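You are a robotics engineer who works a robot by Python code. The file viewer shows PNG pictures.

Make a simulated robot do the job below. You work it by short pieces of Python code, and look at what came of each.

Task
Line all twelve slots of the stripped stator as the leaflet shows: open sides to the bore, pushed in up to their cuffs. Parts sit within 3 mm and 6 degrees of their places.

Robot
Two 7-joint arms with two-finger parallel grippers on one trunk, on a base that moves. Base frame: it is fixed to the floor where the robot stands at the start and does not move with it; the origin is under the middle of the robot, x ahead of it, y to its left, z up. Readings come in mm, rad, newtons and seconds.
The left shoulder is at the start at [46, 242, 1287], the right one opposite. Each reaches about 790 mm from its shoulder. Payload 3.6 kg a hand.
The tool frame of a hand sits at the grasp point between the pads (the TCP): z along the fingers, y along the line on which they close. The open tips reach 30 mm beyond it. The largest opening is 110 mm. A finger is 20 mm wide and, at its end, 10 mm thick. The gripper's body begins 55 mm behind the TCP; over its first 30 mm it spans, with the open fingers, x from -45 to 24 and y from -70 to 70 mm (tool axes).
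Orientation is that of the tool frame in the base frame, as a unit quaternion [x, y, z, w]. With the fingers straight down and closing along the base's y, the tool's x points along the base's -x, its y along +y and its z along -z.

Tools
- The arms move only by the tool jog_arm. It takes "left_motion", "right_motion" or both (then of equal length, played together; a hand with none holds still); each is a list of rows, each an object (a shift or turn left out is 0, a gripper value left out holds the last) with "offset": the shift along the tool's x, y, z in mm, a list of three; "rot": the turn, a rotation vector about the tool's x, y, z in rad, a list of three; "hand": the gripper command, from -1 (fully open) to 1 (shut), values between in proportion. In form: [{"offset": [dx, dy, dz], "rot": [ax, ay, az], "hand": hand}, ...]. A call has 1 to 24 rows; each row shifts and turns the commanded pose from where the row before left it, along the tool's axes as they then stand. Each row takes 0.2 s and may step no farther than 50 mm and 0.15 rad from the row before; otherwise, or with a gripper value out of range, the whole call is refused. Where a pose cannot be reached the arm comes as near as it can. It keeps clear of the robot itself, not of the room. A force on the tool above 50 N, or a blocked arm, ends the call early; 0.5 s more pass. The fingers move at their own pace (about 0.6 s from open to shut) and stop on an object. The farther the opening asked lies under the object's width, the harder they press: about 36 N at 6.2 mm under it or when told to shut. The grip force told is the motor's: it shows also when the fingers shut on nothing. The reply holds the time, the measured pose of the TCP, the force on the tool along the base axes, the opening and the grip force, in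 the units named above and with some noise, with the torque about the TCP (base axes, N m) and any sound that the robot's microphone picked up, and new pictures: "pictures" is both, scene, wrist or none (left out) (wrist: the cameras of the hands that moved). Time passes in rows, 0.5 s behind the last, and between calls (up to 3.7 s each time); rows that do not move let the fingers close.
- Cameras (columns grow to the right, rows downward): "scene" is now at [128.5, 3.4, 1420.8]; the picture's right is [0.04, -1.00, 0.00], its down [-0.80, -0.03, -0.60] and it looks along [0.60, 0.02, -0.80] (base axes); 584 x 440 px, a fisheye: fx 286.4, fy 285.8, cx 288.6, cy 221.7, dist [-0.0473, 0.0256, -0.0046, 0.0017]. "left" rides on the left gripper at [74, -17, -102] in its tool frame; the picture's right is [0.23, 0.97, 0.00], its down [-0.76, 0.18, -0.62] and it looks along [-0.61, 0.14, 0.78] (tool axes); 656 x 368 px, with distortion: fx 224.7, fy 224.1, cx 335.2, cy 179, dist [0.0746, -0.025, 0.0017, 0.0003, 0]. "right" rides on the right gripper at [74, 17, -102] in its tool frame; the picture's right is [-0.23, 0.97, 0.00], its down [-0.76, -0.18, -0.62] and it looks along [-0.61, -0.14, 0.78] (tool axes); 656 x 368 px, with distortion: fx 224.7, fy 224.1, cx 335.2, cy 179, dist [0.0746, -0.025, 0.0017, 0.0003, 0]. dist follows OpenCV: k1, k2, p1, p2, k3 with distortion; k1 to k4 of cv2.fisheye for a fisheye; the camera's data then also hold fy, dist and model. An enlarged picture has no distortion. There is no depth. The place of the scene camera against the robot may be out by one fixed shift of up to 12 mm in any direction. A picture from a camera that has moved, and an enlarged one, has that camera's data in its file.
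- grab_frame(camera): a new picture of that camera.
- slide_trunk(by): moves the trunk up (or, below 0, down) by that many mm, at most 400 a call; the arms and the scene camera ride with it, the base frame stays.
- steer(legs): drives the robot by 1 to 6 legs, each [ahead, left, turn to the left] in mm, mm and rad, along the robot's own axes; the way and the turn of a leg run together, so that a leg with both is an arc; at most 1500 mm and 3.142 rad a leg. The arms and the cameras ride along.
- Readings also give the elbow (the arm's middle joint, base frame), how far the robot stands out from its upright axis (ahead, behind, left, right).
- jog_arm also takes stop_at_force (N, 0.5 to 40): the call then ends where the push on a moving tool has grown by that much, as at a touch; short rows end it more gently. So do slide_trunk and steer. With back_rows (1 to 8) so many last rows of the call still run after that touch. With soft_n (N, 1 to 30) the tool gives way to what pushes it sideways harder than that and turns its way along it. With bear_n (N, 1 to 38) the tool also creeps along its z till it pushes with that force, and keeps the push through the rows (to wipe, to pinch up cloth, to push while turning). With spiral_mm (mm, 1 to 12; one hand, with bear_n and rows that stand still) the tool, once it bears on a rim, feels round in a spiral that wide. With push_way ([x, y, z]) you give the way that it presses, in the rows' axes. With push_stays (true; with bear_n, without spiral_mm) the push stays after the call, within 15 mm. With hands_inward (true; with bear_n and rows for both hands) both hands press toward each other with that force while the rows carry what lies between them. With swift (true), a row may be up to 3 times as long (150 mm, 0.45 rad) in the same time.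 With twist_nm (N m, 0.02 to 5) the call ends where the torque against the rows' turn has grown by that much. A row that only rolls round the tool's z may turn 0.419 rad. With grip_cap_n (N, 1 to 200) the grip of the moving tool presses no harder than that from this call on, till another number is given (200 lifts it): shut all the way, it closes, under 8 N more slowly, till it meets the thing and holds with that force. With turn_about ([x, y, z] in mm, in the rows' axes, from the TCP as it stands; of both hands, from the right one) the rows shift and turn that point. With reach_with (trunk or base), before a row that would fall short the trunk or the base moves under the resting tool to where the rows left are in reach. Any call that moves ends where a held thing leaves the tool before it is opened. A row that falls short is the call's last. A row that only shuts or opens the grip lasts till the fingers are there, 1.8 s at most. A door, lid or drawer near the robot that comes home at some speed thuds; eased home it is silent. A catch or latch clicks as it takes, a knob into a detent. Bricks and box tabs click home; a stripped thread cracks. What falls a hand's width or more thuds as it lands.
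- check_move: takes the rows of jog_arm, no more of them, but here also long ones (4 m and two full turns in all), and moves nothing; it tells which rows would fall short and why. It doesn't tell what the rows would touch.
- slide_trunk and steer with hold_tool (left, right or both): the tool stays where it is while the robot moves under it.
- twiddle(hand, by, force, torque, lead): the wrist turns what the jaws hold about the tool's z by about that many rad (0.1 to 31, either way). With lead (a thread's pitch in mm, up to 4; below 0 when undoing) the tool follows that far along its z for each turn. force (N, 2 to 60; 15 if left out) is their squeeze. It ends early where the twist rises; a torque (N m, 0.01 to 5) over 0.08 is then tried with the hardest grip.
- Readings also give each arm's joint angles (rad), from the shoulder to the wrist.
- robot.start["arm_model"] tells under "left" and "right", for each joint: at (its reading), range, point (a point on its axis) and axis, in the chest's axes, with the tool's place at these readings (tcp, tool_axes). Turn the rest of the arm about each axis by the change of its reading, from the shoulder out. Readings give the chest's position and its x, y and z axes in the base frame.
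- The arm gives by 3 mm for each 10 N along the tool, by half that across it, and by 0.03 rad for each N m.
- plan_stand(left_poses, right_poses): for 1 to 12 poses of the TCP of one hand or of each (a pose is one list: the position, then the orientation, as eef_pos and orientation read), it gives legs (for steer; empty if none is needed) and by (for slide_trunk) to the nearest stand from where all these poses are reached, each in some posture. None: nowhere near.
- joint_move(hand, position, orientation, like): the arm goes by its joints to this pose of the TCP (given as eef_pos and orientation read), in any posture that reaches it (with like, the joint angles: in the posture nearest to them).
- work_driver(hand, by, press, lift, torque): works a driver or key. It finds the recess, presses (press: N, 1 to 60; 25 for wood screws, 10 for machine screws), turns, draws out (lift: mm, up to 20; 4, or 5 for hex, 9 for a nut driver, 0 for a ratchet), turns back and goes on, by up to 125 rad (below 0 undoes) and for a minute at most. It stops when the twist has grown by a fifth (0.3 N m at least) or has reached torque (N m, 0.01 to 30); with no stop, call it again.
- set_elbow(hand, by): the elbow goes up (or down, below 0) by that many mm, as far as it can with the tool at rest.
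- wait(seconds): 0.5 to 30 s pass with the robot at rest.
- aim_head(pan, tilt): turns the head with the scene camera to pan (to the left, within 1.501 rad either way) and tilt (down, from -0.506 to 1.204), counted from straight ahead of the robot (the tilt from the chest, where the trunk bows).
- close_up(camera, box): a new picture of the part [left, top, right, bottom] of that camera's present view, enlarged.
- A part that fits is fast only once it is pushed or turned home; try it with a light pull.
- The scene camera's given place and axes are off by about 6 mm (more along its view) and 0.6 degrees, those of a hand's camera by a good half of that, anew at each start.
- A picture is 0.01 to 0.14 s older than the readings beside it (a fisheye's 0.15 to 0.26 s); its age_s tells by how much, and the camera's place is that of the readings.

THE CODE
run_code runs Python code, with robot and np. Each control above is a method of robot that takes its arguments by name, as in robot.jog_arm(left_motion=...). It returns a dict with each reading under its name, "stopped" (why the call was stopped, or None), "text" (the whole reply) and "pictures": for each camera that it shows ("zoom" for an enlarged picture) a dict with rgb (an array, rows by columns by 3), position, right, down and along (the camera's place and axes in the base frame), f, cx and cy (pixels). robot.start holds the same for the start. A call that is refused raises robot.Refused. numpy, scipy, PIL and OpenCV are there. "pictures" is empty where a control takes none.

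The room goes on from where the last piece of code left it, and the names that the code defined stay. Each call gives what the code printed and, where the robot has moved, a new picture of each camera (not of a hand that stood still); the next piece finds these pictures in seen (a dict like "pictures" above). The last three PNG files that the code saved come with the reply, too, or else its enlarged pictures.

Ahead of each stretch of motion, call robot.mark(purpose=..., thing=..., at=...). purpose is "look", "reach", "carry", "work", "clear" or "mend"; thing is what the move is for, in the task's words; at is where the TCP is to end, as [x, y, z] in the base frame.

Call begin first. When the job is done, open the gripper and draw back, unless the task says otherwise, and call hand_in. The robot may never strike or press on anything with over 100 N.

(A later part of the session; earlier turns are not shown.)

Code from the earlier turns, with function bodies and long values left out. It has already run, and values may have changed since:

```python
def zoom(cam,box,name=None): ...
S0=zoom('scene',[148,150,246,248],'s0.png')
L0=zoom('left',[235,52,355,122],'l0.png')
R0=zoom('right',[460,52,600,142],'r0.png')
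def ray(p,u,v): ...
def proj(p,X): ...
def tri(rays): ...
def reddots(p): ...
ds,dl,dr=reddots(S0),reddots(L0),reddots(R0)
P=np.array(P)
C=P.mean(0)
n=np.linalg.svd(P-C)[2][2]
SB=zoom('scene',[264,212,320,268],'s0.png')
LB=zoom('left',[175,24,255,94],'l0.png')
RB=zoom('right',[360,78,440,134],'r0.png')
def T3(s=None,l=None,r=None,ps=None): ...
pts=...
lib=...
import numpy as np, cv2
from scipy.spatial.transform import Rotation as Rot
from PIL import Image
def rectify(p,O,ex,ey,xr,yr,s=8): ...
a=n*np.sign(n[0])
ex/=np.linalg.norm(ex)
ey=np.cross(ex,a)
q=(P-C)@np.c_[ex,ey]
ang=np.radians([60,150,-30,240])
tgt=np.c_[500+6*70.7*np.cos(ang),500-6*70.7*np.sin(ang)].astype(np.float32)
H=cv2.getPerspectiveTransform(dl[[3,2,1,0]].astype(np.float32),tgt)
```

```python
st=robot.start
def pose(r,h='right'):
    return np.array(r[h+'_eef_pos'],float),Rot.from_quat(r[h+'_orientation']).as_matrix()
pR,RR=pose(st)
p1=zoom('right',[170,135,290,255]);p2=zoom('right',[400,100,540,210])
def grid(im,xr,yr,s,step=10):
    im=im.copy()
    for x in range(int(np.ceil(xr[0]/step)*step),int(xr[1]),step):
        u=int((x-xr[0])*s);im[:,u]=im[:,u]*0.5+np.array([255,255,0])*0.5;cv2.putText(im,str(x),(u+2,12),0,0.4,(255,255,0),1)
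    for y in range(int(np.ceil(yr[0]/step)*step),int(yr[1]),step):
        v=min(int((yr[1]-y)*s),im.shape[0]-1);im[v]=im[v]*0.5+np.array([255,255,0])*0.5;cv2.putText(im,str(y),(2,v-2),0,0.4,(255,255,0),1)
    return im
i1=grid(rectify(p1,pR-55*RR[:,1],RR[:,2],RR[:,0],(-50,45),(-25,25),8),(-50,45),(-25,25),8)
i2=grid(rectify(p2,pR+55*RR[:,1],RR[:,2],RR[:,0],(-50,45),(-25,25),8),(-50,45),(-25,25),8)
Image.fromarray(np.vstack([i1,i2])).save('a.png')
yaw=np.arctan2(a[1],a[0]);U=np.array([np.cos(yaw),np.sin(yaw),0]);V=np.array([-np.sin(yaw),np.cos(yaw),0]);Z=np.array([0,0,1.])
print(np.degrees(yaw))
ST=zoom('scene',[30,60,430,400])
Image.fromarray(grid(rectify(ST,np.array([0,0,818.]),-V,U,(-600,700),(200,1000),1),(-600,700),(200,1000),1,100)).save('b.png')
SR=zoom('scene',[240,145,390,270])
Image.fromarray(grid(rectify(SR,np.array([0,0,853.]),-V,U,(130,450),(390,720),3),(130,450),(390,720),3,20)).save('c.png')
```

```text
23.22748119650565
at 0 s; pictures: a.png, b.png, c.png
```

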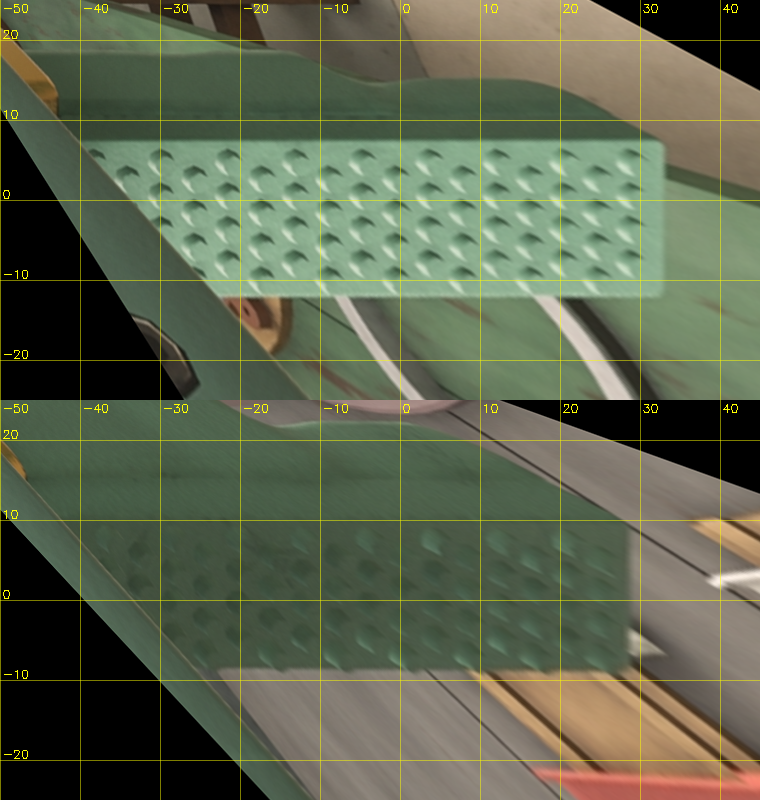

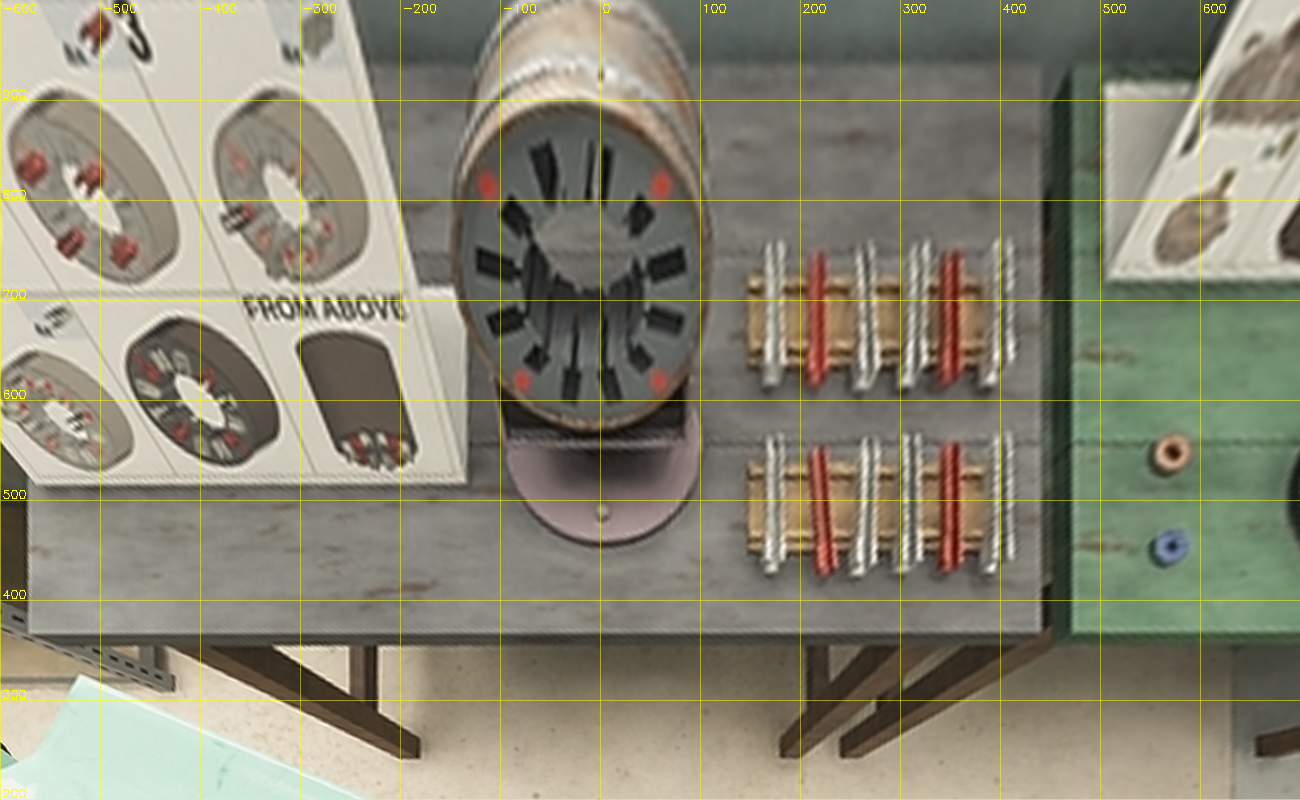

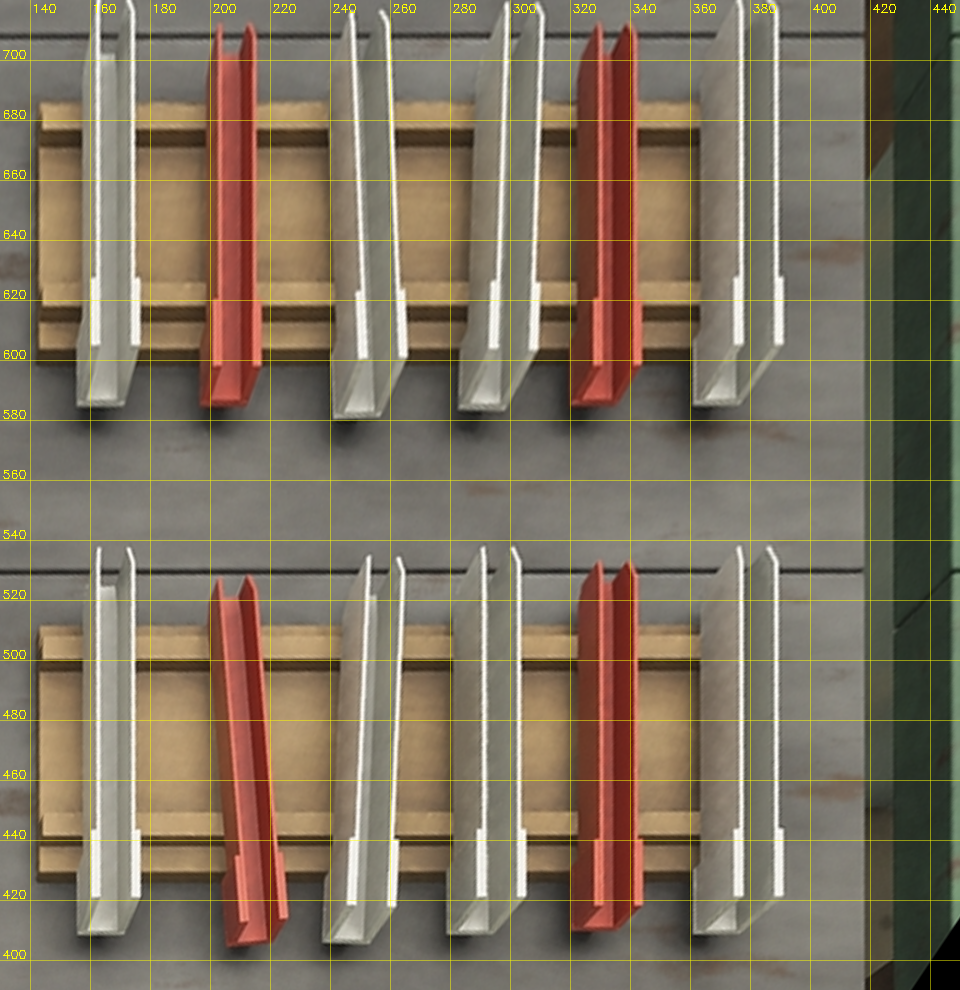

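```python
AM=st['arm_model']
class Arm:
    def __init__(s,h):
        m=AM[h];s.at=np.array(m['at']);s.rg=np.array(m['range']);s.pt=np.array(m['point']);s.ax=np.array(m['axis']);s.ax/=np.linalg.norm(s.ax,axis=1)[:,None]
        s.tcp=np.array(m['tcp']);s.R0=np.array(m['tool_axes']).T
        u,_,vt=np.linalg.svd(s.R0);s.R0=u@vt
        s.K=[np.array([[0,-w[2],w[1]],[w[2],0,-w[0]],[-w[1],w[0],0]]) for w in s.ax];s.K2=[k@k for k in s.K]
    def fk(s,q,full=False):
        R=np.eye(3);t=np.zeros(3);W=[];Pp=[]
        for i in range(7):
            W.append(R@s.ax[i]);Pp.append(R@s.pt[i]+t)
            d=q[i]-s.at[i];Ri=np.eye(3)+np.sin(d)*s.K[i]+(1-np.cos(d))*s.K2[i]
            t=t+R@(s.pt[i]-Ri@s.pt[i]);R=R@Ri
        p=R@s.tcp+t;Rt=R@s.R0
        if full: return p,Rt,np.array(W),np.array(Pp)
        return p,Rt
    def ik(s,p,Rt,q0,it=60,mid=0.0):
        q=q0.copy();c=s.rg.mean(1);hw=(s.rg[:,1]-s.rg[:,0])/2
        for k in range(it):
            pp,Rr,W,Pp=s.fk(q,True)
            e=np.r_[(p-pp)/300,Rot.from_matrix(Rt@Rr.T).as_rotvec()]
            if np.abs(e).max()<2e-4 and k>(3 if mid else -1): return q,True
            J=np.vstack([np.cross(W,pp-Pp).T/300,W.T])
            Ji=J.T@np.linalg.inv(J@J.T+1e-3*np.eye(6))
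            dq=Ji@e
            if mid and k<3: dq+=(np.eye(7)-Ji@J)@(-mid*((q-c)/hw)**5)
            m=np.abs(dq).max()
            if m>0.4:dq*=0.4/m
            q=np.clip(q+dq,s.rg[:,0]+0.01,s.rg[:,1]-0.01)
        return q,False
AR,AL=Arm('right'),Arm('left')
p,Rt,W,Pp=AR.fk(np.zeros(7),True);print(p,Rt,W,Pp,sep='\n')
cp=np.array(st['chest position']);cR=np.array(st['chest axes']).T
p,Rt=AR.fk(np.array(st['right_joint angles']));print(cp+cR@p,st['right_eef_pos'])
import os;print(os.cpu_count())
def slotframe(phi):
    # liner frame: columns = open side (to bore), lateral, forward
    rad=np.cos(np.radians(phi))*ex+np.sin(np.radians(phi))*ey
    return np.c_[-rad,np.cross(a,-rad),a],rad
def toolR(F,al): return F@Rot.from_rotvec([0,-np.radians(al),0]).as_matrix()
F0=np.c_[Z,np.cross(U,Z),U]
print(toolR(F0,30))
def pl(p,R): return [float(x) for x in np.r_[p,Rot.from_matrix(R).as_quat()]]
poses=[]
for phi,al in ((45,20),(135,20),(75,20),(105,20),(225,45),(315,45),(195,45),(345,45)):
    F,rad=slotframe(phi);Rt=toolR(F,al);poses.append(pl(C+55*rad-115*a-20*Rt[:,2],Rt))
for u,v,al in ((430,-168,20),(430,-383,20),(612,-168,45),(612,-383,45)):
    Rt=toolR(F0,al);poses.append(pl(u*U+v*V+842*Z-20*Rt[:,2],Rt))
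print(robot.plan_stand(right_poses=poses)['text'])
```

```text
[  19.773 -241.623 -789.796]
[[-1.  0.  0.]
 [ 0.  1.  0.]
 [-0.  0. -1.]]
[[ 0.    -1.    -0.   ]
 [-1.     0.    -0.   ]
 [ 0.     0.    -1.   ]
 [-0.    -1.    -0.   ]
 [ 0.     0.    -1.   ]
 [ 0.    -0.866 -0.5  ]
 [ 0.     0.    -1.   ]]
[[  19.4   -173.8      0.2  ]
 [  19.405 -241.8      0.189]
 [  19.432 -241.746  -93.487]
 [  48.707 -241.741 -311.808]
 [  19.552 -241.736 -403.978]
 [  19.63  -241.704 -599.808]
 [  19.694 -241.698 -654.847]]
[ 328.107 -114.634 1336.988] [329.2, -115.7, 1336.4]
2
[[ 0.459  0.394  0.796]
 [ 0.197 -0.919  0.342]
 [ 0.866  0.    -0.5  ]]
legs: [[-75.0, 0.0, 0.0], [0.0, 0.0, 0.262]]
by: -200.0
at 0 s; pictures: scene
```

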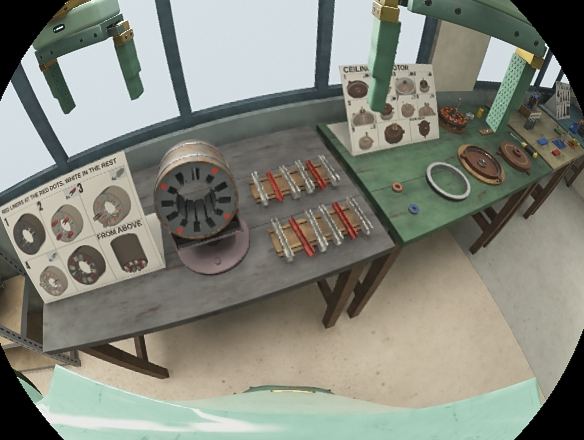

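```python
r=robot.check_move(right_motion=[{'offset':[0,0,100],'rot':[0,0,3.0]},{'offset':[0,0,100],'rot':[0,1.0,0]}]);print({k:v for k,v in r.items() if k!='pictures'})
r=robot.check_move(right_motion=[{'offset':[0,0,100],'rot':[0,0,-3.0]}]);print(r['text'])
# work in table frame (u,v,z)
TW=np.c_[U,V,Z]
def chest(u0,v0,psi,z,tilt=0.072):
    Rz=Rot.from_rotvec([0,0,yaw+psi]).as_matrix()
    return u0*U+v0*V+Rz@np.array([26,0,0])+z*Z, Rz@Rot.from_rotvec([0,tilt,0]).as_matrix()
# analytic IK by swivel
SH=np.array([19.4,-241.8,0.2])
def rx(t):c,s=np.cos(t),np.sin(t);return np.array([[1,0,0],[0,c,-s],[0,s,c]])
def ry(t):c,s=np.cos(t),np.sin(t);return np.array([[c,0,s],[0,1,0],[-s,0,c]])
def rz(t):c,s=np.cos(t),np.sin(t);return np.array([[c,-s,0],[s,c,0],[0,0,1]])
E0=np.array([29.2,0,-312.]);Fv=np.array([-29.1,0,-288.])
q4s=np.linspace(0.2,2.513,400);dds=np.array([np.linalg.norm(E0+ry(-q)@Fv) for q in q4s])
ax6=np.array([0,-0.8660254,-0.5]);RT0=np.diag([-1.,1,-1])
def wrap(x):return (x+np.pi)%(2*np.pi)-np.pi
def aik(p,Rt,sw,flip):
    w=p-190*Rt[:,2]-SH;d=np.linalg.norm(w)
    if d>dds[0] or d<dds[-1]:return None
    q4=np.interp(-d,-dds,q4s);w0=E0+ry(-q4)@Fv;w0/=np.linalg.norm(w0);e0=E0-w0*(E0@w0);e0/=np.linalg.norm(e0)
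    w=w/d;dn=np.array([0,0,-1.]);dn=dn-w*(dn@w);dn/=np.linalg.norm(dn);out=np.cross(dn,w)
    e=np.cos(sw)*dn+np.sin(sw)*out
    R3=np.c_[w,e,np.cross(w,e)]@np.c_[w0,e0,np.cross(w0,e0)].T
    # R3=ry(-q1)rx(-q2)rz(-q3)
    b=np.arcsin(-R3[1,2]);a_=np.arctan2(R3[0,2],R3[2,2]);c=np.arctan2(R3[1,0],R3[1,1])
    Rw=(R3@ry(-q4)).T@Rt@RT0.T
    cq=(Rw[2,2]-0.25)/0.75
    if cq<-1:return None
    q6=flip*np.arccos(min(cq,1));R6=Rot.from_rotvec(ax6*q6).as_matrix()
    t5=np.arctan2(Rw[1,2],Rw[0,2])-np.arctan2(R6[1,2],R6[0,2])
    R7=(rz(t5)@R6).T@Rw
    return np.array([-a_,-b,-c,q4,wrap(-t5),q6,-np.arctan2(R7[1,0],R7[0,0])])
qq=np.array(st['right_joint angles']);p,Rt=AR.fk(qq)
for sw in (1.6,1.7,1.8):print(aik(p,Rt,sw,1))
print(qq)
def pickpose(u,v,al):
    Rt=toolR(F0,al);return u*U+v*V+837*Z-30*Rt[:,2],Rt
def slotpose(phi,al,d):
    F,rad=slotframe(phi);Rt=toolR(F,al);return C+58*rad-d*a-30*Rt[:,2],Rt
def show(stand,sw=0.7):
    cp,cR=chest(*stand)
    L=[(('pick',u,v,al),pickpose(u,v,al)) for u,v,al in ((433,-168,30),(433,-383,30),(615,-168,30),(615,-383,30),(615,-210,45),(615,-336,45))]
    for phi in range(15,360,30):
        for d in (115,15): L.append(((phi,d),slotpose(phi,45 if phi in (225,315) else 30,d)))
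    for k,(p,Rt) in L:
        print(k,*[np.round(x,2) if x is not None else None for x in [aik(cR.T@(p-cp),cR.T@Rt,sw,f) for f in (1,-1)]])
show((-100,0,0,1120))
```

```text
{'stopped': None, 'text': 'right hand would fall short: row 2 (row 2: joint 4 at its end (1 is at the shoulder); short by 54.0 mm and 0.541 rad; the last pose is in reach with the trunk moved by 150.0 mm; with reach_with the robot looks for a place from which the rows are in reach)', 'right hand would fall short': 'row 2 (row 2: joint 4 at its end (1 is at the shoulder); short by 54.0 mm and 0.541 rad; the last pose is in reach with the trunk moved by 150.0 mm; with reach_with the robot looks for a place from which the rows are in reach)'}
right hand would fall short: row 1 (row 1: joint 7 at its end (1 is at the shoulder); short by 80.0 mm and 2.426 rad; another posture of the arm reaches the last pose; with reach_with the robot looks for a place from which the rows are in reach)
[ 2.09   0.548 -1.262  1.922 -1.945  2.457 -2.555]
[ 2.18   0.568 -1.371  1.922 -1.813  2.326 -2.512]
[ 2.273  0.58  -1.483  1.922 -1.697  2.21  -2.488]
[ 2.234  0.576 -1.436  1.923 -1.744  2.257 -2.496]
('pick', 433, -168, 30) [ 0.4   0.49 -0.69  2.09  2.55  1.5   0.42] [ 0.4   0.49 -0.69  2.09  0.28 -1.5  -1.85]
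('pick', 433, -383, 30) [ 0.04  0.64  0.05  2.01 -2.99  1.06 -0.01] [ 0.04  0.64  0.05  2.01  0.72 -1.06 -2.58]
('pick', 615, -168, 30) [ 0.84  0.27 -0.71  1.29  2.88  1.06  0.45] [ 0.84  0.27 -0.71  1.29  0.3  -1.06 -2.12]
('pick', 615, -383, 30) [ 0.75  0.56 -0.4   1.2  -2.82  0.8  -0.03] [ 0.75  0.56 -0.4   1.2   0.73 -0.8  -2.75]
('pick', 615, -210, 45) [ 0.96  0.3  -0.65  1.19  3.12  1.3   0.13] [ 0.96  0.3  -0.65  1.19  0.71 -1.3  -2.28]
('pick', 615, -336, 45) [ 0.93  0.48 -0.51  1.13 -2.93  1.19 -0.1 ] [ 0.93  0.48 -0.51  1.13  0.87 -1.19 -2.58]
(15, 115) [ 0.93 -0.11 -1.    1.93  0.98  2.87 -2.43] [ 0.93 -0.11 -1.    1.93  0.44 -2.87 -2.97]
(15, 15) [ 0.98 -0.09 -0.94  1.59  1.61  2.25 -1.73] [ 0.98 -0.09 -0.94  1.59  0.09 -2.25  3.03]
(45, 115) [ 0.88 -0.05 -1.03  1.99  1.39  2.27 -2.4 ] [ 0.88 -0.05 -1.03  1.99 -0.11 -2.27  2.38]
(45, 15) [ 0.93 -0.04 -0.96  1.65  1.69  1.89 -1.97] [ 0.93 -0.04 -0.96  1.65 -0.24 -1.89  2.38]
(75, 115) [ 0.83  0.03 -1.03  2.06  1.67  1.87 -2.62] [ 0.83  0.03 -1.03  2.06 -0.27 -1.87  1.71]
(75, 15) [ 0.88  0.03 -0.95  1.72  1.86  1.53 -2.27] [ 0.88  0.03 -0.95  1.72 -0.39 -1.53  1.77]
(105, 115) [ 0.81  0.1  -0.99  2.14  2.01  1.59 -2.99] [ 0.81  0.1  -0.99  2.14 -0.19 -1.59  1.09]
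(105, 15) [ 0.85  0.1  -0.92  1.79  2.14  1.22 -2.69] [ 0.85  0.1  -0.92  1.79 -0.32 -1.22  1.12]
(135, 115) [ 0.82  0.14 -0.93  2.19  2.38  1.48  2.77] [ 0.82  0.14 -0.93  2.19  0.09 -1.48  0.48]
(135, 15) [ 0.86  0.15 -0.87  1.84  2.54  1.08  2.98] [ 0.86  0.15 -0.87  1.84 -0.02 -1.08  0.41]
(165, 115) [ 0.86  0.15 -0.87  2.2   2.68  1.59  2.16] [ 0.86  0.15 -0.87  2.2   0.48 -1.59 -0.04]
(165, 15) [ 0.9   0.16 -0.82  1.85  2.9   1.17  2.26] [ 0.9   0.16 -0.82  1.85  0.4  -1.17 -0.24]
(195, 115) [ 0.93  0.13 -0.83  2.17  2.8   1.88  1.53] [ 0.93  0.13 -0.83  2.17  0.86 -1.88 -0.41]
(195, 15) [ 0.96  0.14 -0.8   1.82  3.05  1.45  1.6 ] [ 0.96  0.14 -0.8   1.82  0.74 -1.45 -0.71]
(225, 115) [ 1.06  0.15 -0.72  2.01  3.14  2.14  0.9 ] [ 1.06  0.15 -0.72  2.01  1.48 -2.14 -0.76]
(225, 15) [ 1.1   0.14 -0.73  1.63 -2.94  1.77  0.86] [ 1.1   0.14 -0.73  1.63  1.3  -1.77 -1.18]
(255, 115) [ 1.04 -0.   -0.82  2.03  2.03  2.99 -0.21] [ 1.04 -0.   -0.82  2.03  1.72 -2.99 -0.51]
(255, 15) [ 1.07  0.03 -0.8   1.69  2.68  2.19  0.32] [ 1.07  0.03 -0.8   1.69  1.09 -2.19 -1.27]
(285, 115) None None
(285, 15) [ 1.09 -0.04 -0.83  1.62  2.24  2.53 -0.4 ] [ 1.09 -0.04 -0.83  1.62  1.12 -2.53 -1.52]
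(315, 115) None None
(315, 15) None None
(345, 115) None None
(345, 15) [ 1.04 -0.11 -0.91  1.56  1.61  2.57 -1.48] [ 1.04 -0.11 -0.91  1.56  0.55 -2.57 -2.54]
at 0 s; pictures: scene
```

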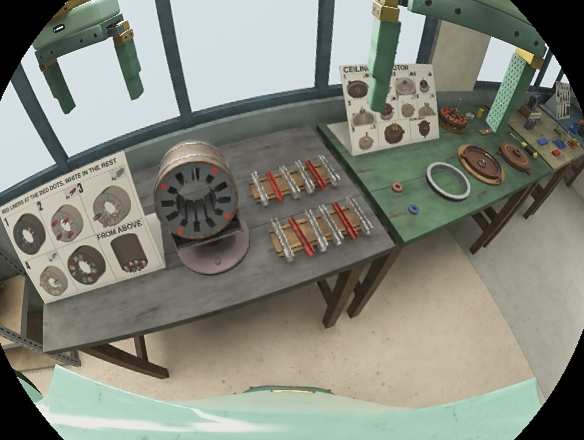

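```python
import itertools,time
RG=AR.rg
def margin(q):
    if q is None:return -1
    m=min((q-RG[:,0]).min(),(RG[:,1]-q).min(),abs(q[5])-0.2,q[3]-0.55)
    el=SH+ry(-q[0])@rx(-q[1])@rz(-q[2])@E0
    m=min(m,(np.hypot(max(el[0]-40,0),max(-el[1]-60,0))-170)/100)
    return m
def keyposes(al=25):
    L=[(('pick',u,v,b),pickpose(u,v,b)) for u,v,b in ((433,-168,al),(433,-383,al),(615,-168,30),(615,-383,30),(615,-210,43),(615,-336,43))]
    for phi in range(15,360,30):
        for d in (115,15 if phi%90==45 else 35): L.append(((phi,d),slotpose(phi,43 if phi in (225,315) else (30 if phi in (15,75,105,165) else al),d)))
    return L
KP=keyposes()
sws=np.arange(0,1.7,0.2)
def score(stand,flip):
    cp,cR=chest(*stand);out=[]
    for k,(p,Rt) in KP:
        out.append([margin(aik(cR.T@(p-cp),cR.T@Rt,sw,flip)) for sw in sws])
        if max(out[-1])<0:return None
    return np.array(out)
t=time.time();res=[]
for stand in itertools.product((-250,-200,-150,-100),(-100,0,100,200),(-0.4,-0.2,0,0.2),(1050,1150,1250)):
    for f in (1,-1):
        s=score(stand,f)
        if s is not None:res.append((round(s.max(1).min(),2),round(s.min(0).max(),2),round((s>0.1).mean(),2),stand,f))
res.sort(reverse=True)
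for r_ in res[:25]:print(r_)
print(time.time()-t)
```

```text
(np.float64(0.1), np.float64(-0.15), np.float64(0.72), (-100, 0, 0, 1250), -1)
(np.float64(0.09), np.float64(-0.17), np.float64(0.54), (-100, 0, 0, 1250), 1)
(np.float64(0.07), np.float64(-0.12), np.float64(0.77), (-150, 0, 0.2, 1250), -1)
(np.float64(0.07), np.float64(-0.16), np.float64(0.58), (-150, 0, 0.2, 1250), 1)
(np.float64(0.06), np.float64(-0.29), np.float64(0.73), (-150, 0, 0, 1150), -1)
(np.float64(0.05), np.float64(-0.07), np.float64(0.73), (-150, -100, 0.2, 1250), -1)
(np.float64(0.03), np.float64(-0.66), np.float64(0.62), (-100, 0, -0.2, 1150), -1)
(np.float64(0.01), np.float64(-0.13), np.float64(0.73), (-100, 100, 0.2, 1250), -1)
(np.float64(0.01), np.float64(-0.27), np.float64(0.53), (-100, 100, 0.2, 1250), 1)
2.071483612060547
at 0 s; pictures: none, as the robot has not moved
```

```python
def keyposes(al=10,be=43,ga=35):
    L=[(('pick',u,v,b),pickpose(u,v,b)) for u,v,b in ((433,-168,al),(433,-383,al),(615,-168,ga),(615,-383,ga),(615,-210,be),(615,-336,be))]
    for phi in range(15,360,30):
        b=al if (phi<90 or phi>270) else (be if phi%90==45 else ga)
        for d in (112,12 if phi%90==45 else 30): L.append(((phi,d),slotpose(phi,b,d)))
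    return L
for al in (10,20):
    KP=keyposes(al);res=[]
    for stand in itertools.product((-250,-200,-150,-100,-50),(-100,-50,0,50,100,200),(-0.4,-0.2,0,0.2,0.4),(1050,1100,1150,1200,1250,1288)):
        for f in (1,-1):
            s=score(stand,f)
            if s is not None:res.append((float(round(s.max(1).min(),2)),float(round(s.min(0).max(),2)),float(round((s>0.1).mean(),2)),stand,f))
    res.sort(reverse=True)
    print(al)
    for r_ in res[:20]:print(r_)
```

```text
10
(0.34, 0.0, 0.9, (-200, -50, 0.4, 1200), -1)
(0.32, 0.05, 0.86, (-150, -50, 0.2, 1150), -1)
(0.32, 0.04, 0.91, (-200, -100, 0.4, 1200), -1)
(0.32, 0.02, 0.88, (-200, -50, 0.2, 1050), -1)
(0.31, 0.0, 0.8, (-150, 0, 0, 1050), -1)
(0.3, 0.04, 0.8, (-100, 0, 0.2, 1288), -1)
(0.3, 0.02, 0.81, (-100, 0, 0, 1200), -1)
(0.3, -0.01, 0.83, (-150, -50, 0.4, 1250), -1)
(0.29, 0.07, 0.91, (-200, -50, 0.4, 1150), -1)
(0.29, 0.04, 0.87, (-150, -50, 0.2, 1200), -1)
(0.29, 0.03, 0.93, (-200, -100, 0.4, 1150), -1)
(0.29, 0.02, 0.75, (-50, 0, 0, 1288), -1)
(0.29, 0.01, 0.83, (-150, -100, 0.4, 1288), -1)
(0.28, 0.01, 0.83, (-150, -100, 0.4, 1200), -1)
(0.28, -0.04, 0.81, (-150, -50, 0.4, 1200), -1)
(0.28, -0.05, 0.82, (-200, 0, 0.4, 1050), -1)
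(0.28, -0.08, 0.83, (-150, -100, 0.4, 1250), -1)
(0.27, 0.04, 0.8, (-100, -50, 0, 1200), -1)
(0.27, 0.03, 0.77, (-100, -100, 0, 1200), -1)
(0.27, 0.02, 0.85, (-200, 0, 0.4, 1100), -1)
20
(0.29, -0.06, 0.82, (-150, -50, 0.4, 1250), -1)
(0.27, 0.11, 0.86, (-200, -100, 0.4, 1200), -1)
(0.27, -0.04, 0.86, (-200, -50, 0.4, 1200), -1)
(0.27, -0.09, 0.81, (-150, -50, 0.4, 1200), -1)
(0.25, 0.07, 0.81, (-150, -100, 0.4, 1200), -1)
(0.25, -0.01, 0.76, (-100, 0, 0, 1200), -1)
(0.25, -0.01, 0.72, (-50, 0, 0, 1288), -1)
(0.25, -0.04, 0.83, (-150, 0, 0.2, 1200), -1)
(0.24, 0.01, 0.81, (-150, 0, 0.4, 1250), -1)
(0.24, -0.04, 0.79, (-100, 50, 0, 1200), -1)
(0.23, -0.02, 0.8, (-150, -50, 0.4, 1288), -1)
(0.23, -0.07, 0.72, (-50, 50, -0.2, 1200), -1)
(0.22, 0.08, 0.87, (-200, -100, 0.4, 1150), -1)
(0.22, 0.03, 0.81, (-150, -100, 0.4, 1288), -1)
(0.22, 0.01, 0.77, (-100, 0, 0.2, 1288), -1)
(0.21, 0.03, 0.85, (-200, -50, 0.2, 1100), -1)
(0.21, -0.01, 0.82, (-150, -100, 0.4, 1250), -1)
(0.21, -0.01, 0.75, (-100, -50, 0.2, 1288), -1)
(0.21, -0.1, 0.77, (-200, 50, 0.4, 1050), -1)
(0.21, -0.11, 0.82, (-200, 50, 0.4, 1150), -1)
at 0 s; pictures: none, as the robot has not moved
```

```python
KP=keyposes(15)
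def show(stand,flip=-1,swl=(0.4,1.0)):
    cp,cR=chest(*stand)
    for k,(p,Rt) in KP:
        ms=[margin(aik(cR.T@(p-cp),cR.T@Rt,sw,flip)) for sw in sws]
        print(str(k).ljust(24),*[np.round(x,2) if x is not None else None for x in [aik(cR.T@(p-cp),cR.T@Rt,sw,flip) for sw in swl]],''.join('#' if m>0.2 else '+' if m>0.02 else '.' for m in ms))
show((-150,-50,0.2,1180));print()
show((-110,-30,0.0,1190))
```

```text
('pick', 433, -168, 15)  [ 0.1   0.29 -0.44  1.83 -0.5  -0.94 -1.82] [ 0.43  0.64 -0.99  1.83 -0.29 -1.33 -1.25] +########
('pick', 433, -383, 15)  [-0.12  0.28  0.28  1.83  0.42 -0.46 -3.  ] [-0.18  0.73 -0.08  1.83 -0.36 -0.53 -1.75] #+.######
('pick', 615, -168, 35)  [ 0.77  0.18 -0.37  1.05  0.14 -0.96 -2.29] [ 0.95  0.4  -0.95  1.05  0.37 -0.96 -1.87] #########
('pick', 615, -383, 35)  [ 0.66  0.45 -0.04  1.06  0.6  -0.83 -2.91] [ 0.77  0.72 -0.63  1.06  0.69 -0.67 -2.49] ..+######
('pick', 615, -210, 43)  [ 0.82  0.23 -0.31  1.03  0.38 -1.11 -2.43] [ 0.99  0.47 -0.9   1.03  0.64 -1.02 -2.07] #########
('pick', 615, -336, 43)  [ 0.75  0.4  -0.13  1.04  0.59 -1.05 -2.73] [ 0.89  0.66 -0.73  1.04  0.8  -0.89 -2.4 ] ++#######
(15, 112)                [ 0.66 -0.04 -0.74  1.99 -0.07 -2.16  2.74] [ 1.05  0.25 -1.14  1.99  0.85 -2.79 -2.62] .##.++...
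(15, 30)                 [ 0.73 -0.02 -0.65  1.72 -0.16 -1.85  2.69] [ 1.06  0.26 -1.1   1.72  0.45 -2.21 -3.  ] +##+..###
(45, 112)                [ 0.66 -0.04 -0.74  1.99 -0.21 -1.97  2.12] [ 1.05  0.25 -1.14  1.99  0.52 -2.5   2.88] .####+.++
(45, 12)                 [ 0.75 -0.02 -0.63  1.65 -0.29 -1.61  2.11] [ 1.07  0.25 -1.1   1.65  0.23 -1.96  2.64] +#####+..
(75, 112)                [ 0.66 -0.05 -0.74  1.99 -0.25 -1.79  1.53] [ 1.05  0.24 -1.14  1.99  0.34 -2.25  2.2 ] .#######+
(75, 30)                 [ 0.73 -0.02 -0.65  1.71 -0.31 -1.5   1.53] [ 1.06  0.26 -1.1   1.71  0.15 -1.85  2.07] +########
(105, 112)               [ 0.52  0.06 -0.75  1.94 -0.7  -1.12  1.02] [ 0.92  0.33 -1.2   1.94 -0.34 -1.63  1.54] .########
(105, 30)                [ 0.61  0.04 -0.65  1.64 -0.83 -0.89  1.14] [ 0.94  0.3  -1.14  1.64 -0.47 -1.35  1.6 ] +########
(135, 112)               [ 0.47  0.15 -0.63  2.   -0.35 -0.72  0.18] [ 0.86  0.46 -1.11  2.   -0.39 -1.09  0.9 ] .########
(135, 12)                [ 0.6   0.11 -0.55  1.6  -0.48 -0.4   0.23] [ 0.91  0.4  -1.06  1.6  -0.63 -0.75  1.05] +++######
(165, 112)               [ 0.56  0.12 -0.61  2.07  0.25 -1.2  -0.42] [ 0.94  0.45 -1.06  2.07  0.24 -1.27  0.21] .########
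(165, 30)                [ 0.64  0.11 -0.54  1.77  0.28 -0.92 -0.58] [ 0.97  0.43 -1.03  1.77  0.17 -0.93  0.1 ] #########
(195, 112)               [ 0.65  0.09 -0.58  2.06  0.63 -1.62 -0.79] [ 1.01  0.44 -1.02  2.06  0.71 -1.47 -0.31] +########
(195, 30)                [ 0.72  0.1  -0.51  1.75  0.62 -1.32 -1.  ] [ 1.04  0.42 -1.    1.75  0.66 -1.15 -0.54] #########
(225, 112)               [ 0.79  0.06 -0.52  1.95  1.1  -2.11 -1.01] [ 1.12  0.42 -0.97  1.95  1.23 -1.73 -0.76] +########
(225, 12)                [ 0.89  0.07 -0.47  1.55  0.97 -1.72 -1.37] [ 1.16  0.37 -0.98  1.55  1.16 -1.4  -1.13] #########
(255, 112)               [ 0.83 -0.05 -0.6   1.89  1.13 -2.62 -1.07] [ 1.16  0.28 -1.02  1.89  1.4  -2.31 -0.79] +########
(255, 30)                [ 0.89 -0.02 -0.54  1.59  0.84 -2.15 -1.47] [ 1.18  0.27 -1.02  1.59  1.17 -1.94 -1.16] +########
(285, 112)               [ 0.66 -0.04 -0.74  1.99  0.42 -2.37 -1.78] [ 1.05  0.24 -1.14  1.99  1.11 -2.62 -1.05] .########
(285, 30)                [ 0.73 -0.02 -0.65  1.72  0.26 -1.98 -1.99] [ 1.06  0.26 -1.11  1.72  0.76 -2.11 -1.45] +########
(315, 112)               [ 0.66 -0.04 -0.74  1.99  0.31 -2.42 -2.3 ] [ 1.05  0.25 -1.14  1.99  1.27 -2.92 -1.34] .###+..+#
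(315, 12)                [ 0.75 -0.02 -0.63  1.65  0.13 -1.95 -2.5 ] [ 1.07  0.25 -1.1   1.65  0.68 -2.15 -1.96] +########
(345, 112)               [ 0.66 -0.04 -0.74  1.99  0.12 -2.34 -2.9 ] None ..+#+....
(345, 30)                [ 0.73 -0.02 -0.65  1.72  0.   -1.98 -3.02] [ 1.06  0.26 -1.1   1.72  0.63 -2.29 -2.41] +..+#####

('pick', 433, -168, 15)  [ 0.16  0.26 -0.61  1.78 -0.53 -0.87 -1.84] [ 0.53  0.55 -1.17  1.78 -0.34 -1.26 -1.26] .########
('pick', 433, -383, 15)  [-0.04  0.3   0.09  1.77  0.49 -0.43 -3.1 ] [ 0.03  0.74 -0.35  1.77 -0.39 -0.48 -1.76] #+.+#####
('pick', 615, -168, 35)  [ 0.81  0.03 -0.5   0.97  0.12 -0.89 -2.33] [ 0.99  0.22 -1.06  0.97  0.34 -0.89 -1.91] #########
('pick', 615, -383, 35)  [ 0.76  0.32 -0.21  0.96  0.61 -0.76 -2.98] [ 0.9   0.55 -0.81  0.96  0.72 -0.61 -2.57] ..++#####
('pick', 615, -210, 43)  [ 0.86  0.09 -0.44  0.95  0.36 -1.04 -2.47] [ 1.03  0.28 -1.01  0.95  0.63 -0.96 -2.13] #########
('pick', 615, -336, 43)  [ 0.83  0.26 -0.28  0.95  0.58 -0.98 -2.79] [ 0.99  0.48 -0.88  0.95  0.81 -0.83 -2.47] .+#######
(15, 112)                [ 0.63 -0.13 -0.89  1.98 -0.1  -2.1   2.72] [ 1.05  0.1  -1.24  1.98  0.73 -2.67 -2.72] ..#+.++.+
(15, 30)                 [ 0.7  -0.13 -0.79  1.7  -0.18 -1.79  2.67] [ 1.06  0.1  -1.2   1.7   0.4  -2.14 -3.03] .+#+..+##
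(45, 112)                [ 0.63 -0.13 -0.89  1.98 -0.23 -1.91  2.11] [ 1.05  0.1  -1.24  1.98  0.46 -2.42  2.83] ..###+.++
(45, 12)                 [ 0.72 -0.14 -0.77  1.63 -0.32 -1.56  2.1 ] [ 1.07  0.09 -1.2   1.63  0.19 -1.9   2.63] .+####++.
(75, 112)                [ 0.63 -0.13 -0.89  1.98 -0.27 -1.74  1.52] [ 1.05  0.1  -1.24  1.98  0.29 -2.19  2.17] ..######+
(75, 30)                 [ 0.7  -0.13 -0.79  1.7  -0.33 -1.45  1.52] [ 1.06  0.1  -1.2   1.7   0.11 -1.8   2.05] .+#######
(105, 112)               [ 0.5  -0.02 -0.91  1.92 -0.73 -1.07  1.03] [ 0.93  0.2  -1.32  1.92 -0.38 -1.58  1.55] ..#######
(105, 30)                [ 0.6  -0.06 -0.8   1.61 -0.87 -0.85  1.17] [ 0.95  0.16 -1.26  1.61 -0.52 -1.3   1.61] .+#######
(135, 112)               [ 0.47  0.08 -0.79  1.98 -0.36 -0.66  0.17] [ 0.89  0.33 -1.24  1.98 -0.43 -1.03  0.91] .+#######
(135, 12)                [ 0.61  0.01 -0.7   1.56 -0.52 -0.34  0.23] [ 0.93  0.25 -1.18  1.56 -0.69 -0.71  1.08] .++######
(165, 112)               [ 0.55  0.03 -0.76  2.05  0.25 -1.15 -0.46] [ 0.96  0.31 -1.18  2.05  0.21 -1.21  0.19] .+#######
(165, 30)                [ 0.64  0.01 -0.68  1.74  0.29 -0.87 -0.63] [ 0.99  0.28 -1.15  1.74  0.15 -0.88  0.07] .########
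(195, 112)               [ 0.63 -0.01 -0.72  2.04  0.62 -1.57 -0.84] [ 1.03  0.29 -1.13  2.04  0.68 -1.42 -0.35] .########
(195, 30)                [ 0.71 -0.02 -0.65  1.73  0.62 -1.28 -1.05] [ 1.05  0.26 -1.11  1.73  0.65 -1.11 -0.58] +########
(225, 112)               [ 0.77 -0.05 -0.65  1.93  1.07 -2.06 -1.06] [ 1.12  0.26 -1.06  1.93  1.2  -1.69 -0.81] +########
(225, 12)                [ 0.87 -0.07 -0.59  1.52  0.95 -1.68 -1.42] [ 1.16  0.2  -1.06  1.52  1.15 -1.37 -1.17] +########
(255, 112)               [ 0.79 -0.16 -0.73  1.88  1.06 -2.54 -1.15] [ 1.16  0.12 -1.11  1.88  1.35 -2.26 -0.85] .+#######
(255, 30)                [ 0.87 -0.16 -0.67  1.57  0.8  -2.09 -1.52] [ 1.18  0.1  -1.1   1.57  1.14 -1.9  -1.21] .+#######
(285, 112)               [ 0.62 -0.13 -0.89  1.98  0.37 -2.3  -1.83] [ 1.04  0.1  -1.25  1.98  1.01 -2.53 -1.14] ..#######
(285, 30)                [ 0.7  -0.13 -0.79  1.7   0.23 -1.92 -2.02] [ 1.06  0.1  -1.21  1.7   0.71 -2.05 -1.5 ] .+#######
(315, 112)               [ 0.62 -0.13 -0.89  1.98  0.27 -2.35 -2.34] [ 1.04  0.1  -1.25  1.98  1.1  -2.76 -1.5 ] ..##++++#
(315, 12)                [ 0.72 -0.14 -0.77  1.63  0.1  -1.89 -2.53] [ 1.06  0.1  -1.2   1.63  0.63 -2.09 -2.  ] .+#######
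(345, 112)               [ 0.62 -0.13 -0.89  1.98  0.08 -2.27 -2.94] [ 1.04  0.1  -1.25  1.98  1.02 -2.83 -2.  ] ..+##+..+
(345, 30)                [ 0.7  -0.13 -0.79  1.7  -0.03 -1.92 -3.04] [ 1.06  0.11 -1.21  1.7   0.57 -2.22 -2.45] ...+#####
at 0 s; pictures: none, as the robot has not moved
```

```python
FLIP=np.diag([-1.,-1,1])
def keyposes(al=8,be=43,ga=35):
    L=[]
    for u,v,b in ((433,-168,al),(433,-383,al),(615,-168,be),(615,-383,ga),(615,-210,be),(615,-336,be)):
        p,Rt=pickpose(u,v,b);L.append((('pick',u,v,b),(p,Rt@FLIP if u<500 else Rt)))
    p,Rt=pickpose(380,-168,al);L.append((('pre',),(p+40*Z,Rt@FLIP)))
    for phi in range(15,360,30):
        rt=(phi<90 or phi>270)
        b=al if rt else (ga if phi in (105,165) else be)
        for d in (115,12 if phi%90==45 else 22):
            p,Rt=slotpose(phi,b,d);L.append(((phi,d),(p,Rt@FLIP if rt else Rt)))
    return L
KP=keyposes();res=[]
for stand in itertools.product((-250,-200,-175,-150,-125,-100,-50),(-100,-50,0,50,100,150),(-0.4,-0.2,0,0.2,0.4),(1050,1100,1150,1200,1250,1288)):
    s=score(stand,-1)
    if s is not None:res.append((float(round(s[:,2:6].min(),2)),float(round(s.max(1).min(),2)),float(round(s.min(0).max(),2)),float(round((s>0.1).mean(),2)),stand))
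res.sort(reverse=True)
for r_ in res[:25]:print(r_)
show((-140,0,0.1,1150))
```

```text
(0.16, 0.16, 0.16, 0.92, (-175, -100, 0.2, 1150))
(0.09, 0.29, 0.29, 0.86, (-125, -50, 0, 1150))
(0.06, 0.37, 0.22, 0.89, (-150, -100, 0.2, 1150))
(0.06, 0.3, 0.3, 0.94, (-175, -50, 0.2, 1150))
(0.06, 0.1, 0.1, 0.89, (-200, -100, 0.2, 1050))
(0.05, 0.22, 0.22, 0.8, (-100, -100, 0, 1200))
(0.03, 0.27, 0.27, 0.84, (-100, -100, 0.2, 1288))
(0.03, 0.22, 0.2, 0.78, (-100, -100, 0, 1150))
(0.03, 0.16, 0.16, 0.84, (-150, -50, 0, 1100))
(0.03, 0.14, 0.14, 0.81, (-125, -100, 0, 1150))
(0.02, 0.4, 0.25, 0.98, (-200, -100, 0.4, 1150))
(0.02, 0.24, 0.24, 0.9, (-150, -100, 0.2, 1200))
(0.01, 0.39, 0.25, 0.85, (-125, -100, 0.2, 1200))
(0.0, 0.3, 0.3, 0.9, (-175, -100, 0.2, 1100))
(-0.0, 0.16, 0.16, 0.95, (-200, -50, 0.2, 1100))
(-0.01, 0.09, 0.09, 0.95, (-250, -100, 0.4, 1050))
(-0.02, 0.12, 0.12, 0.97, (-250, -50, 0.4, 1100))
(-0.02, 0.0, 0.0, 0.9, (-175, -100, 0.4, 1288))
(-0.03, 0.28, 0.28, 0.76, (-125, -100, 0, 1100))
(-0.03, 0.24, 0.24, 0.96, (-200, -100, 0.4, 1200))
(-0.04, 0.46, 0.22, 0.92, (-175, -100, 0.4, 1200))
(-0.04, 0.26, 0.26, 0.75, (-50, -100, 0, 1288))
(-0.05, 0.37, 0.09, 0.87, (-125, -50, 0.2, 1200))
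(-0.05, 0.36, 0.27, 0.84, (-100, -50, 0, 1200))
(-0.05, 0.36, 0.26, 0.92, (-150, -50, 0.2, 1200))
('pick', 433, -168, 8)   [ 0.08  0.3  -0.39  1.86 -0.61 -0.74  1.27] [ 0.4   0.66 -0.93  1.86 -0.47 -1.17  1.87] +########
('pick', 433, -383, 8)   [-0.06  0.31  0.29  1.76  0.82 -0.36 -0.3 ] [-0.11  0.75 -0.09  1.76 -0.61 -0.34  1.53] ##++++###
('pick', 615, -168, 43)  [ 0.9   0.16 -0.38  1.01  0.42 -1.16 -2.44] [ 1.07  0.38 -0.96  1.01  0.7  -1.07 -2.11] #########
('pick', 615, -383, 35)  [ 0.78  0.45 -0.09  0.97  0.73 -0.86 -3.03] [ 0.91  0.7  -0.7   0.97  0.89 -0.66 -2.7 ] ...++####
('pick', 615, -210, 43)  [ 0.87  0.23 -0.32  1.04  0.48 -1.15 -2.52] [ 1.05  0.46 -0.91  1.04  0.74 -1.03 -2.2 ] #########
('pick', 615, -336, 43)  [ 0.86  0.4  -0.18  0.97  0.69 -1.08 -2.83] [ 1.    0.63 -0.78  0.97  0.94 -0.9  -2.56] .++######
('pre',)                 [-0.05  0.35 -0.41  2.13 -0.5  -0.9   1.21] [ 0.32  0.75 -0.93  2.13 -0.38 -1.36  1.83] +########
(15, 115)                [ 0.69 -0.   -0.66  2.17  0.17 -2.17 -0.54] [ 1.08  0.33 -1.05  2.17  0.84 -2.55  0.25] .########
(15, 22)                 [ 0.75  0.02 -0.58  1.85  0.06 -1.77 -0.64] [ 1.08  0.34 -1.04  1.85  0.51 -2.   -0.06] +########
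(45, 115)                [ 0.73 -0.03 -0.66  2.14  0.12 -2.08 -1.12] [ 1.11  0.3  -1.04  2.14  0.73 -2.44 -0.38] .########
(45, 12)                 [ 0.79  0.   -0.58  1.78  0.01 -1.66 -1.21] [ 1.12  0.31 -1.03  1.78  0.42 -1.88 -0.65] +########
(75, 115)                [ 0.76 -0.07 -0.67  2.1   0.1  -2.   -1.68] [ 1.14  0.26 -1.04  2.1   0.65 -2.32 -0.98] .+#######
(75, 22)                 [ 0.81 -0.03 -0.59  1.78  0.   -1.62 -1.75] [ 1.14  0.28 -1.04  1.78  0.4  -1.83 -1.2 ] +########
(105, 115)               [ 0.54  0.07 -0.73  2.06 -0.53 -1.1   0.87] [ 0.94  0.36 -1.16  2.06 -0.26 -1.57  1.45] .########
(105, 22)                [ 0.64  0.05 -0.63  1.71 -0.67 -0.83  0.98] [ 0.97  0.33 -1.11  1.71 -0.42 -1.25  1.51] +########
(135, 115)               [ 0.49  0.16 -0.6   2.1  -0.08 -0.76 -0.  ] [ 0.88  0.5  -1.07  2.1  -0.26 -1.03  0.79] .########
(135, 12)                [ 0.63  0.12 -0.53  1.68 -0.11 -0.42 -0.09] [ 0.94  0.42 -1.04  1.68 -0.5  -0.67  0.91] #########
(165, 115)               [ 0.6   0.12 -0.57  2.15  0.44 -1.3  -0.48] [ 0.98  0.48 -1.01  2.15  0.39 -1.25  0.12] +########
(165, 22)                [ 0.69  0.11 -0.51  1.79  0.46 -0.97 -0.69] [ 1.01  0.44 -1.    1.79  0.32 -0.89 -0.04] #########
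(195, 115)               [ 0.71  0.14 -0.48  2.09  0.99 -1.65 -0.91] [ 1.05  0.52 -0.93  2.09  0.97 -1.28 -0.56] #########
(195, 22)                [ 0.79  0.13 -0.45  1.72  0.97 -1.35 -1.2 ] [ 1.09  0.46 -0.95  1.72  0.99 -0.99 -0.88] #########
(225, 115)               [ 0.85  0.06 -0.49  1.99  1.29 -2.24 -0.96] [ 1.17  0.43 -0.93  1.99  1.37 -1.77 -0.8 ] +########
(225, 12)                [ 0.93  0.06 -0.46  1.58  1.09 -1.82 -1.38] [ 1.2   0.37 -0.96  1.58  1.28 -1.45 -1.19] #########
(255, 115)               None [ 1.25  0.3  -0.95  1.87  1.69 -2.34 -0.85] ...+#####
(255, 22)                [ 1.02 -0.03 -0.49  1.5   1.14 -2.31 -1.46] [ 1.28  0.26 -0.98  1.5   1.43 -1.96 -1.3 ] +########
(285, 115)               [ 0.62 -0.01 -0.74  2.14  0.33 -2.24  1.18] [ 1.03  0.3  -1.13  2.14  0.93 -2.5   1.91] .########
(285, 22)                [ 0.69  0.01 -0.64  1.83  0.2  -1.82  1.  ] [ 1.04  0.3  -1.1   1.83  0.61 -1.97  1.55] +########
(315, 115)               [ 0.63  0.01 -0.71  2.17  0.3  -2.26  0.63] [ 1.03  0.33 -1.1   2.17  0.97 -2.59  1.42] .########
(315, 12)                [ 0.7   0.03 -0.61  1.81  0.15 -1.81  0.46] [ 1.04  0.33 -1.07  1.81  0.58 -1.98  1.01] +########
(345, 115)               [ 0.65  0.01 -0.68  2.18  0.24 -2.24  0.06] [ 1.05  0.34 -1.07  2.18  0.93 -2.61  0.87] .########
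(345, 22)                [ 0.71  0.03 -0.6   1.86  0.11 -1.83 -0.08] [ 1.06  0.35 -1.05  1.86  0.57 -2.04  0.5 ] +########
at 0 s; pictures: none, as the robot has not moved
```

```python
V0={}
V0['sn']=zoom('scene',[270,180,372,275]);V0['sf']=zoom('scene',[248,135,342,225]);V0['ss']=S0
V0['ln']=zoom('left',[112,24,250,108]);V0['ls']=L0
V0['rn']=zoom('right',[320,78,430,162]);V0['rf']=zoom('right',[350,135,450,200]);V0['rs']=R0
for k,p in V0.items():print(k,p['f'])
def up(im,box,k):
    return cv2.resize(im[box[1]:box[3],box[0]:box[2]],None,fx=k,fy=k,interpolation=cv2.INTER_CUBIC)
p=zoom('left',[135,75,215,112]);print(p['f']);Image.fromarray(p['rgb']).save('a.png')
p=zoom('scene',[326,194,356,220]);print(p['f']);Image.fromarray(p['rgb']).save('b.png')
p=zoom('scene',[345,218,375,246]);print(p['f']);Image.fromarray(p['rgb']).save('c.png')
sh=[list(np.r_[np.array(q[:3])-220*U-60*V,q[3:]]) for q in poses]
print(robot.plan_stand(right_poses=[[float(x) for x in q] for q in sh])['text'])
```

```text
sn 1573.8
sf 1697.4
ss 1439.9
ln 1017.4
ls 1219.2
rn 1007.4
rf 1288.4
rs 954.6
1961.3
2178.6
2178.6
legs: [[-225.0, -150.0, 0.0], [0.0, 0.0, 0.262]]
by: -200.0
at 0 s; pictures: scene, a.png, b.png, c.png
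```

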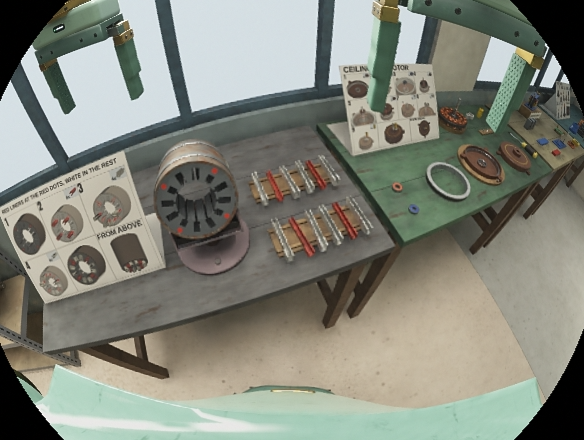

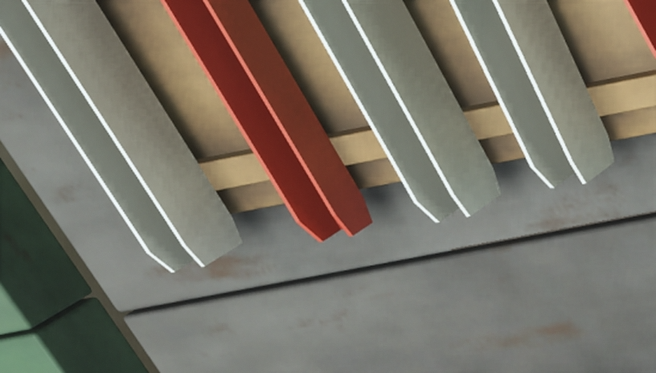

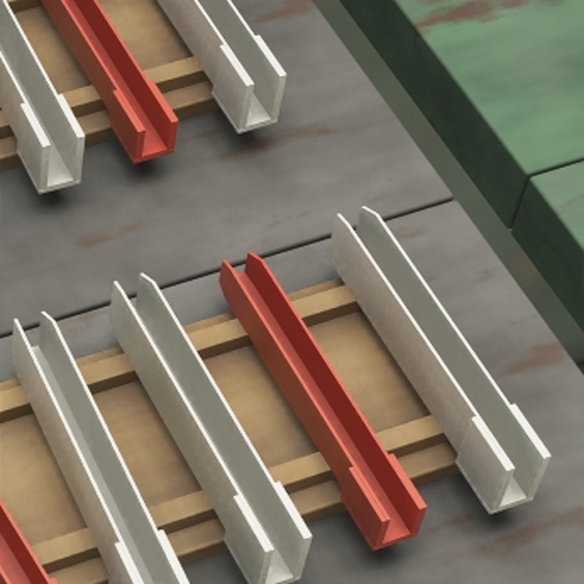

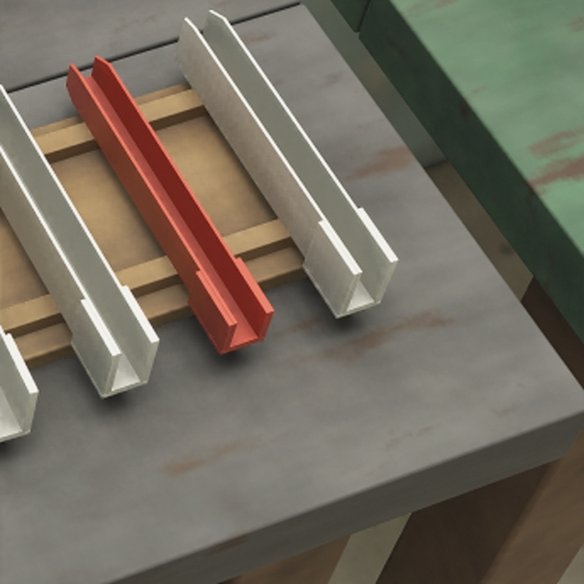

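```python
def fl(x): return [float(v) for v in x]
robot.mark(purpose='reach',thing='stand in front of the stator and the liners',at=[205.,-19.,1208.])
r=robot.steer(legs=[[-161.6,-67.8,0.605]]);print(r['stopped'],r['robot x, y, heading'])
if not r['stopped']:
    V1={'ss':None}
    r=robot.slide_trunk(by=-125)
print(r['text'])
```

```text
None [-130.9, -111.8, 0.625]
clock: 4.3
left_eef_pos: [75.8, 352.6, 1157.1]
left_orientation: [-0.307, 0.951, -0.013, -0.037]
left_force: [0.5, 0.2, -0.2]
left_wrist_torque: [-0.01, 0.01, 0.02]
left_width: 110.1
left_gripper_force: 0.1
left_joint angles: [2.604, 0.819, -2.115, 1.805, 2.862, -2.005, 1.499]
left_elbow: [-198.8, 397.6, 1327.9]
right_eef_pos: [203.4, -14.2, 1212.9]
right_orientation: [-0.307, 0.952, 0.0, 0.0]
right_force: [1.0, 1.3, 0.5]
right_wrist_torque: [0.0, -0.01, 0.03]
right_width: 110.2
right_gripper_force: 0.1
right_joint angles: [2.37, 0.595, -1.405, 2.025, -1.646, 2.215, -2.379]
right_elbow: [342.5, -254.2, 1326.8]
trunk travel left (down, up): [-277.0, 486.0]
robot x, y, heading: [-130.9, -111.6, 0.623]
stands out: [508.0, 299.0, 529.0, 457.0]
chest position: [-80.4, -77.1, 1164.0]
chest axes: [[0.8004, 0.5753, -0.1686], [-0.5836, 0.812, 0.0], [0.1369, 0.0984, 0.9857]]
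head pan, tilt: [0.04, 0.929]
the left hand was carried 29.0 mm aside
at 4 s; pictures: scene, right, left
```

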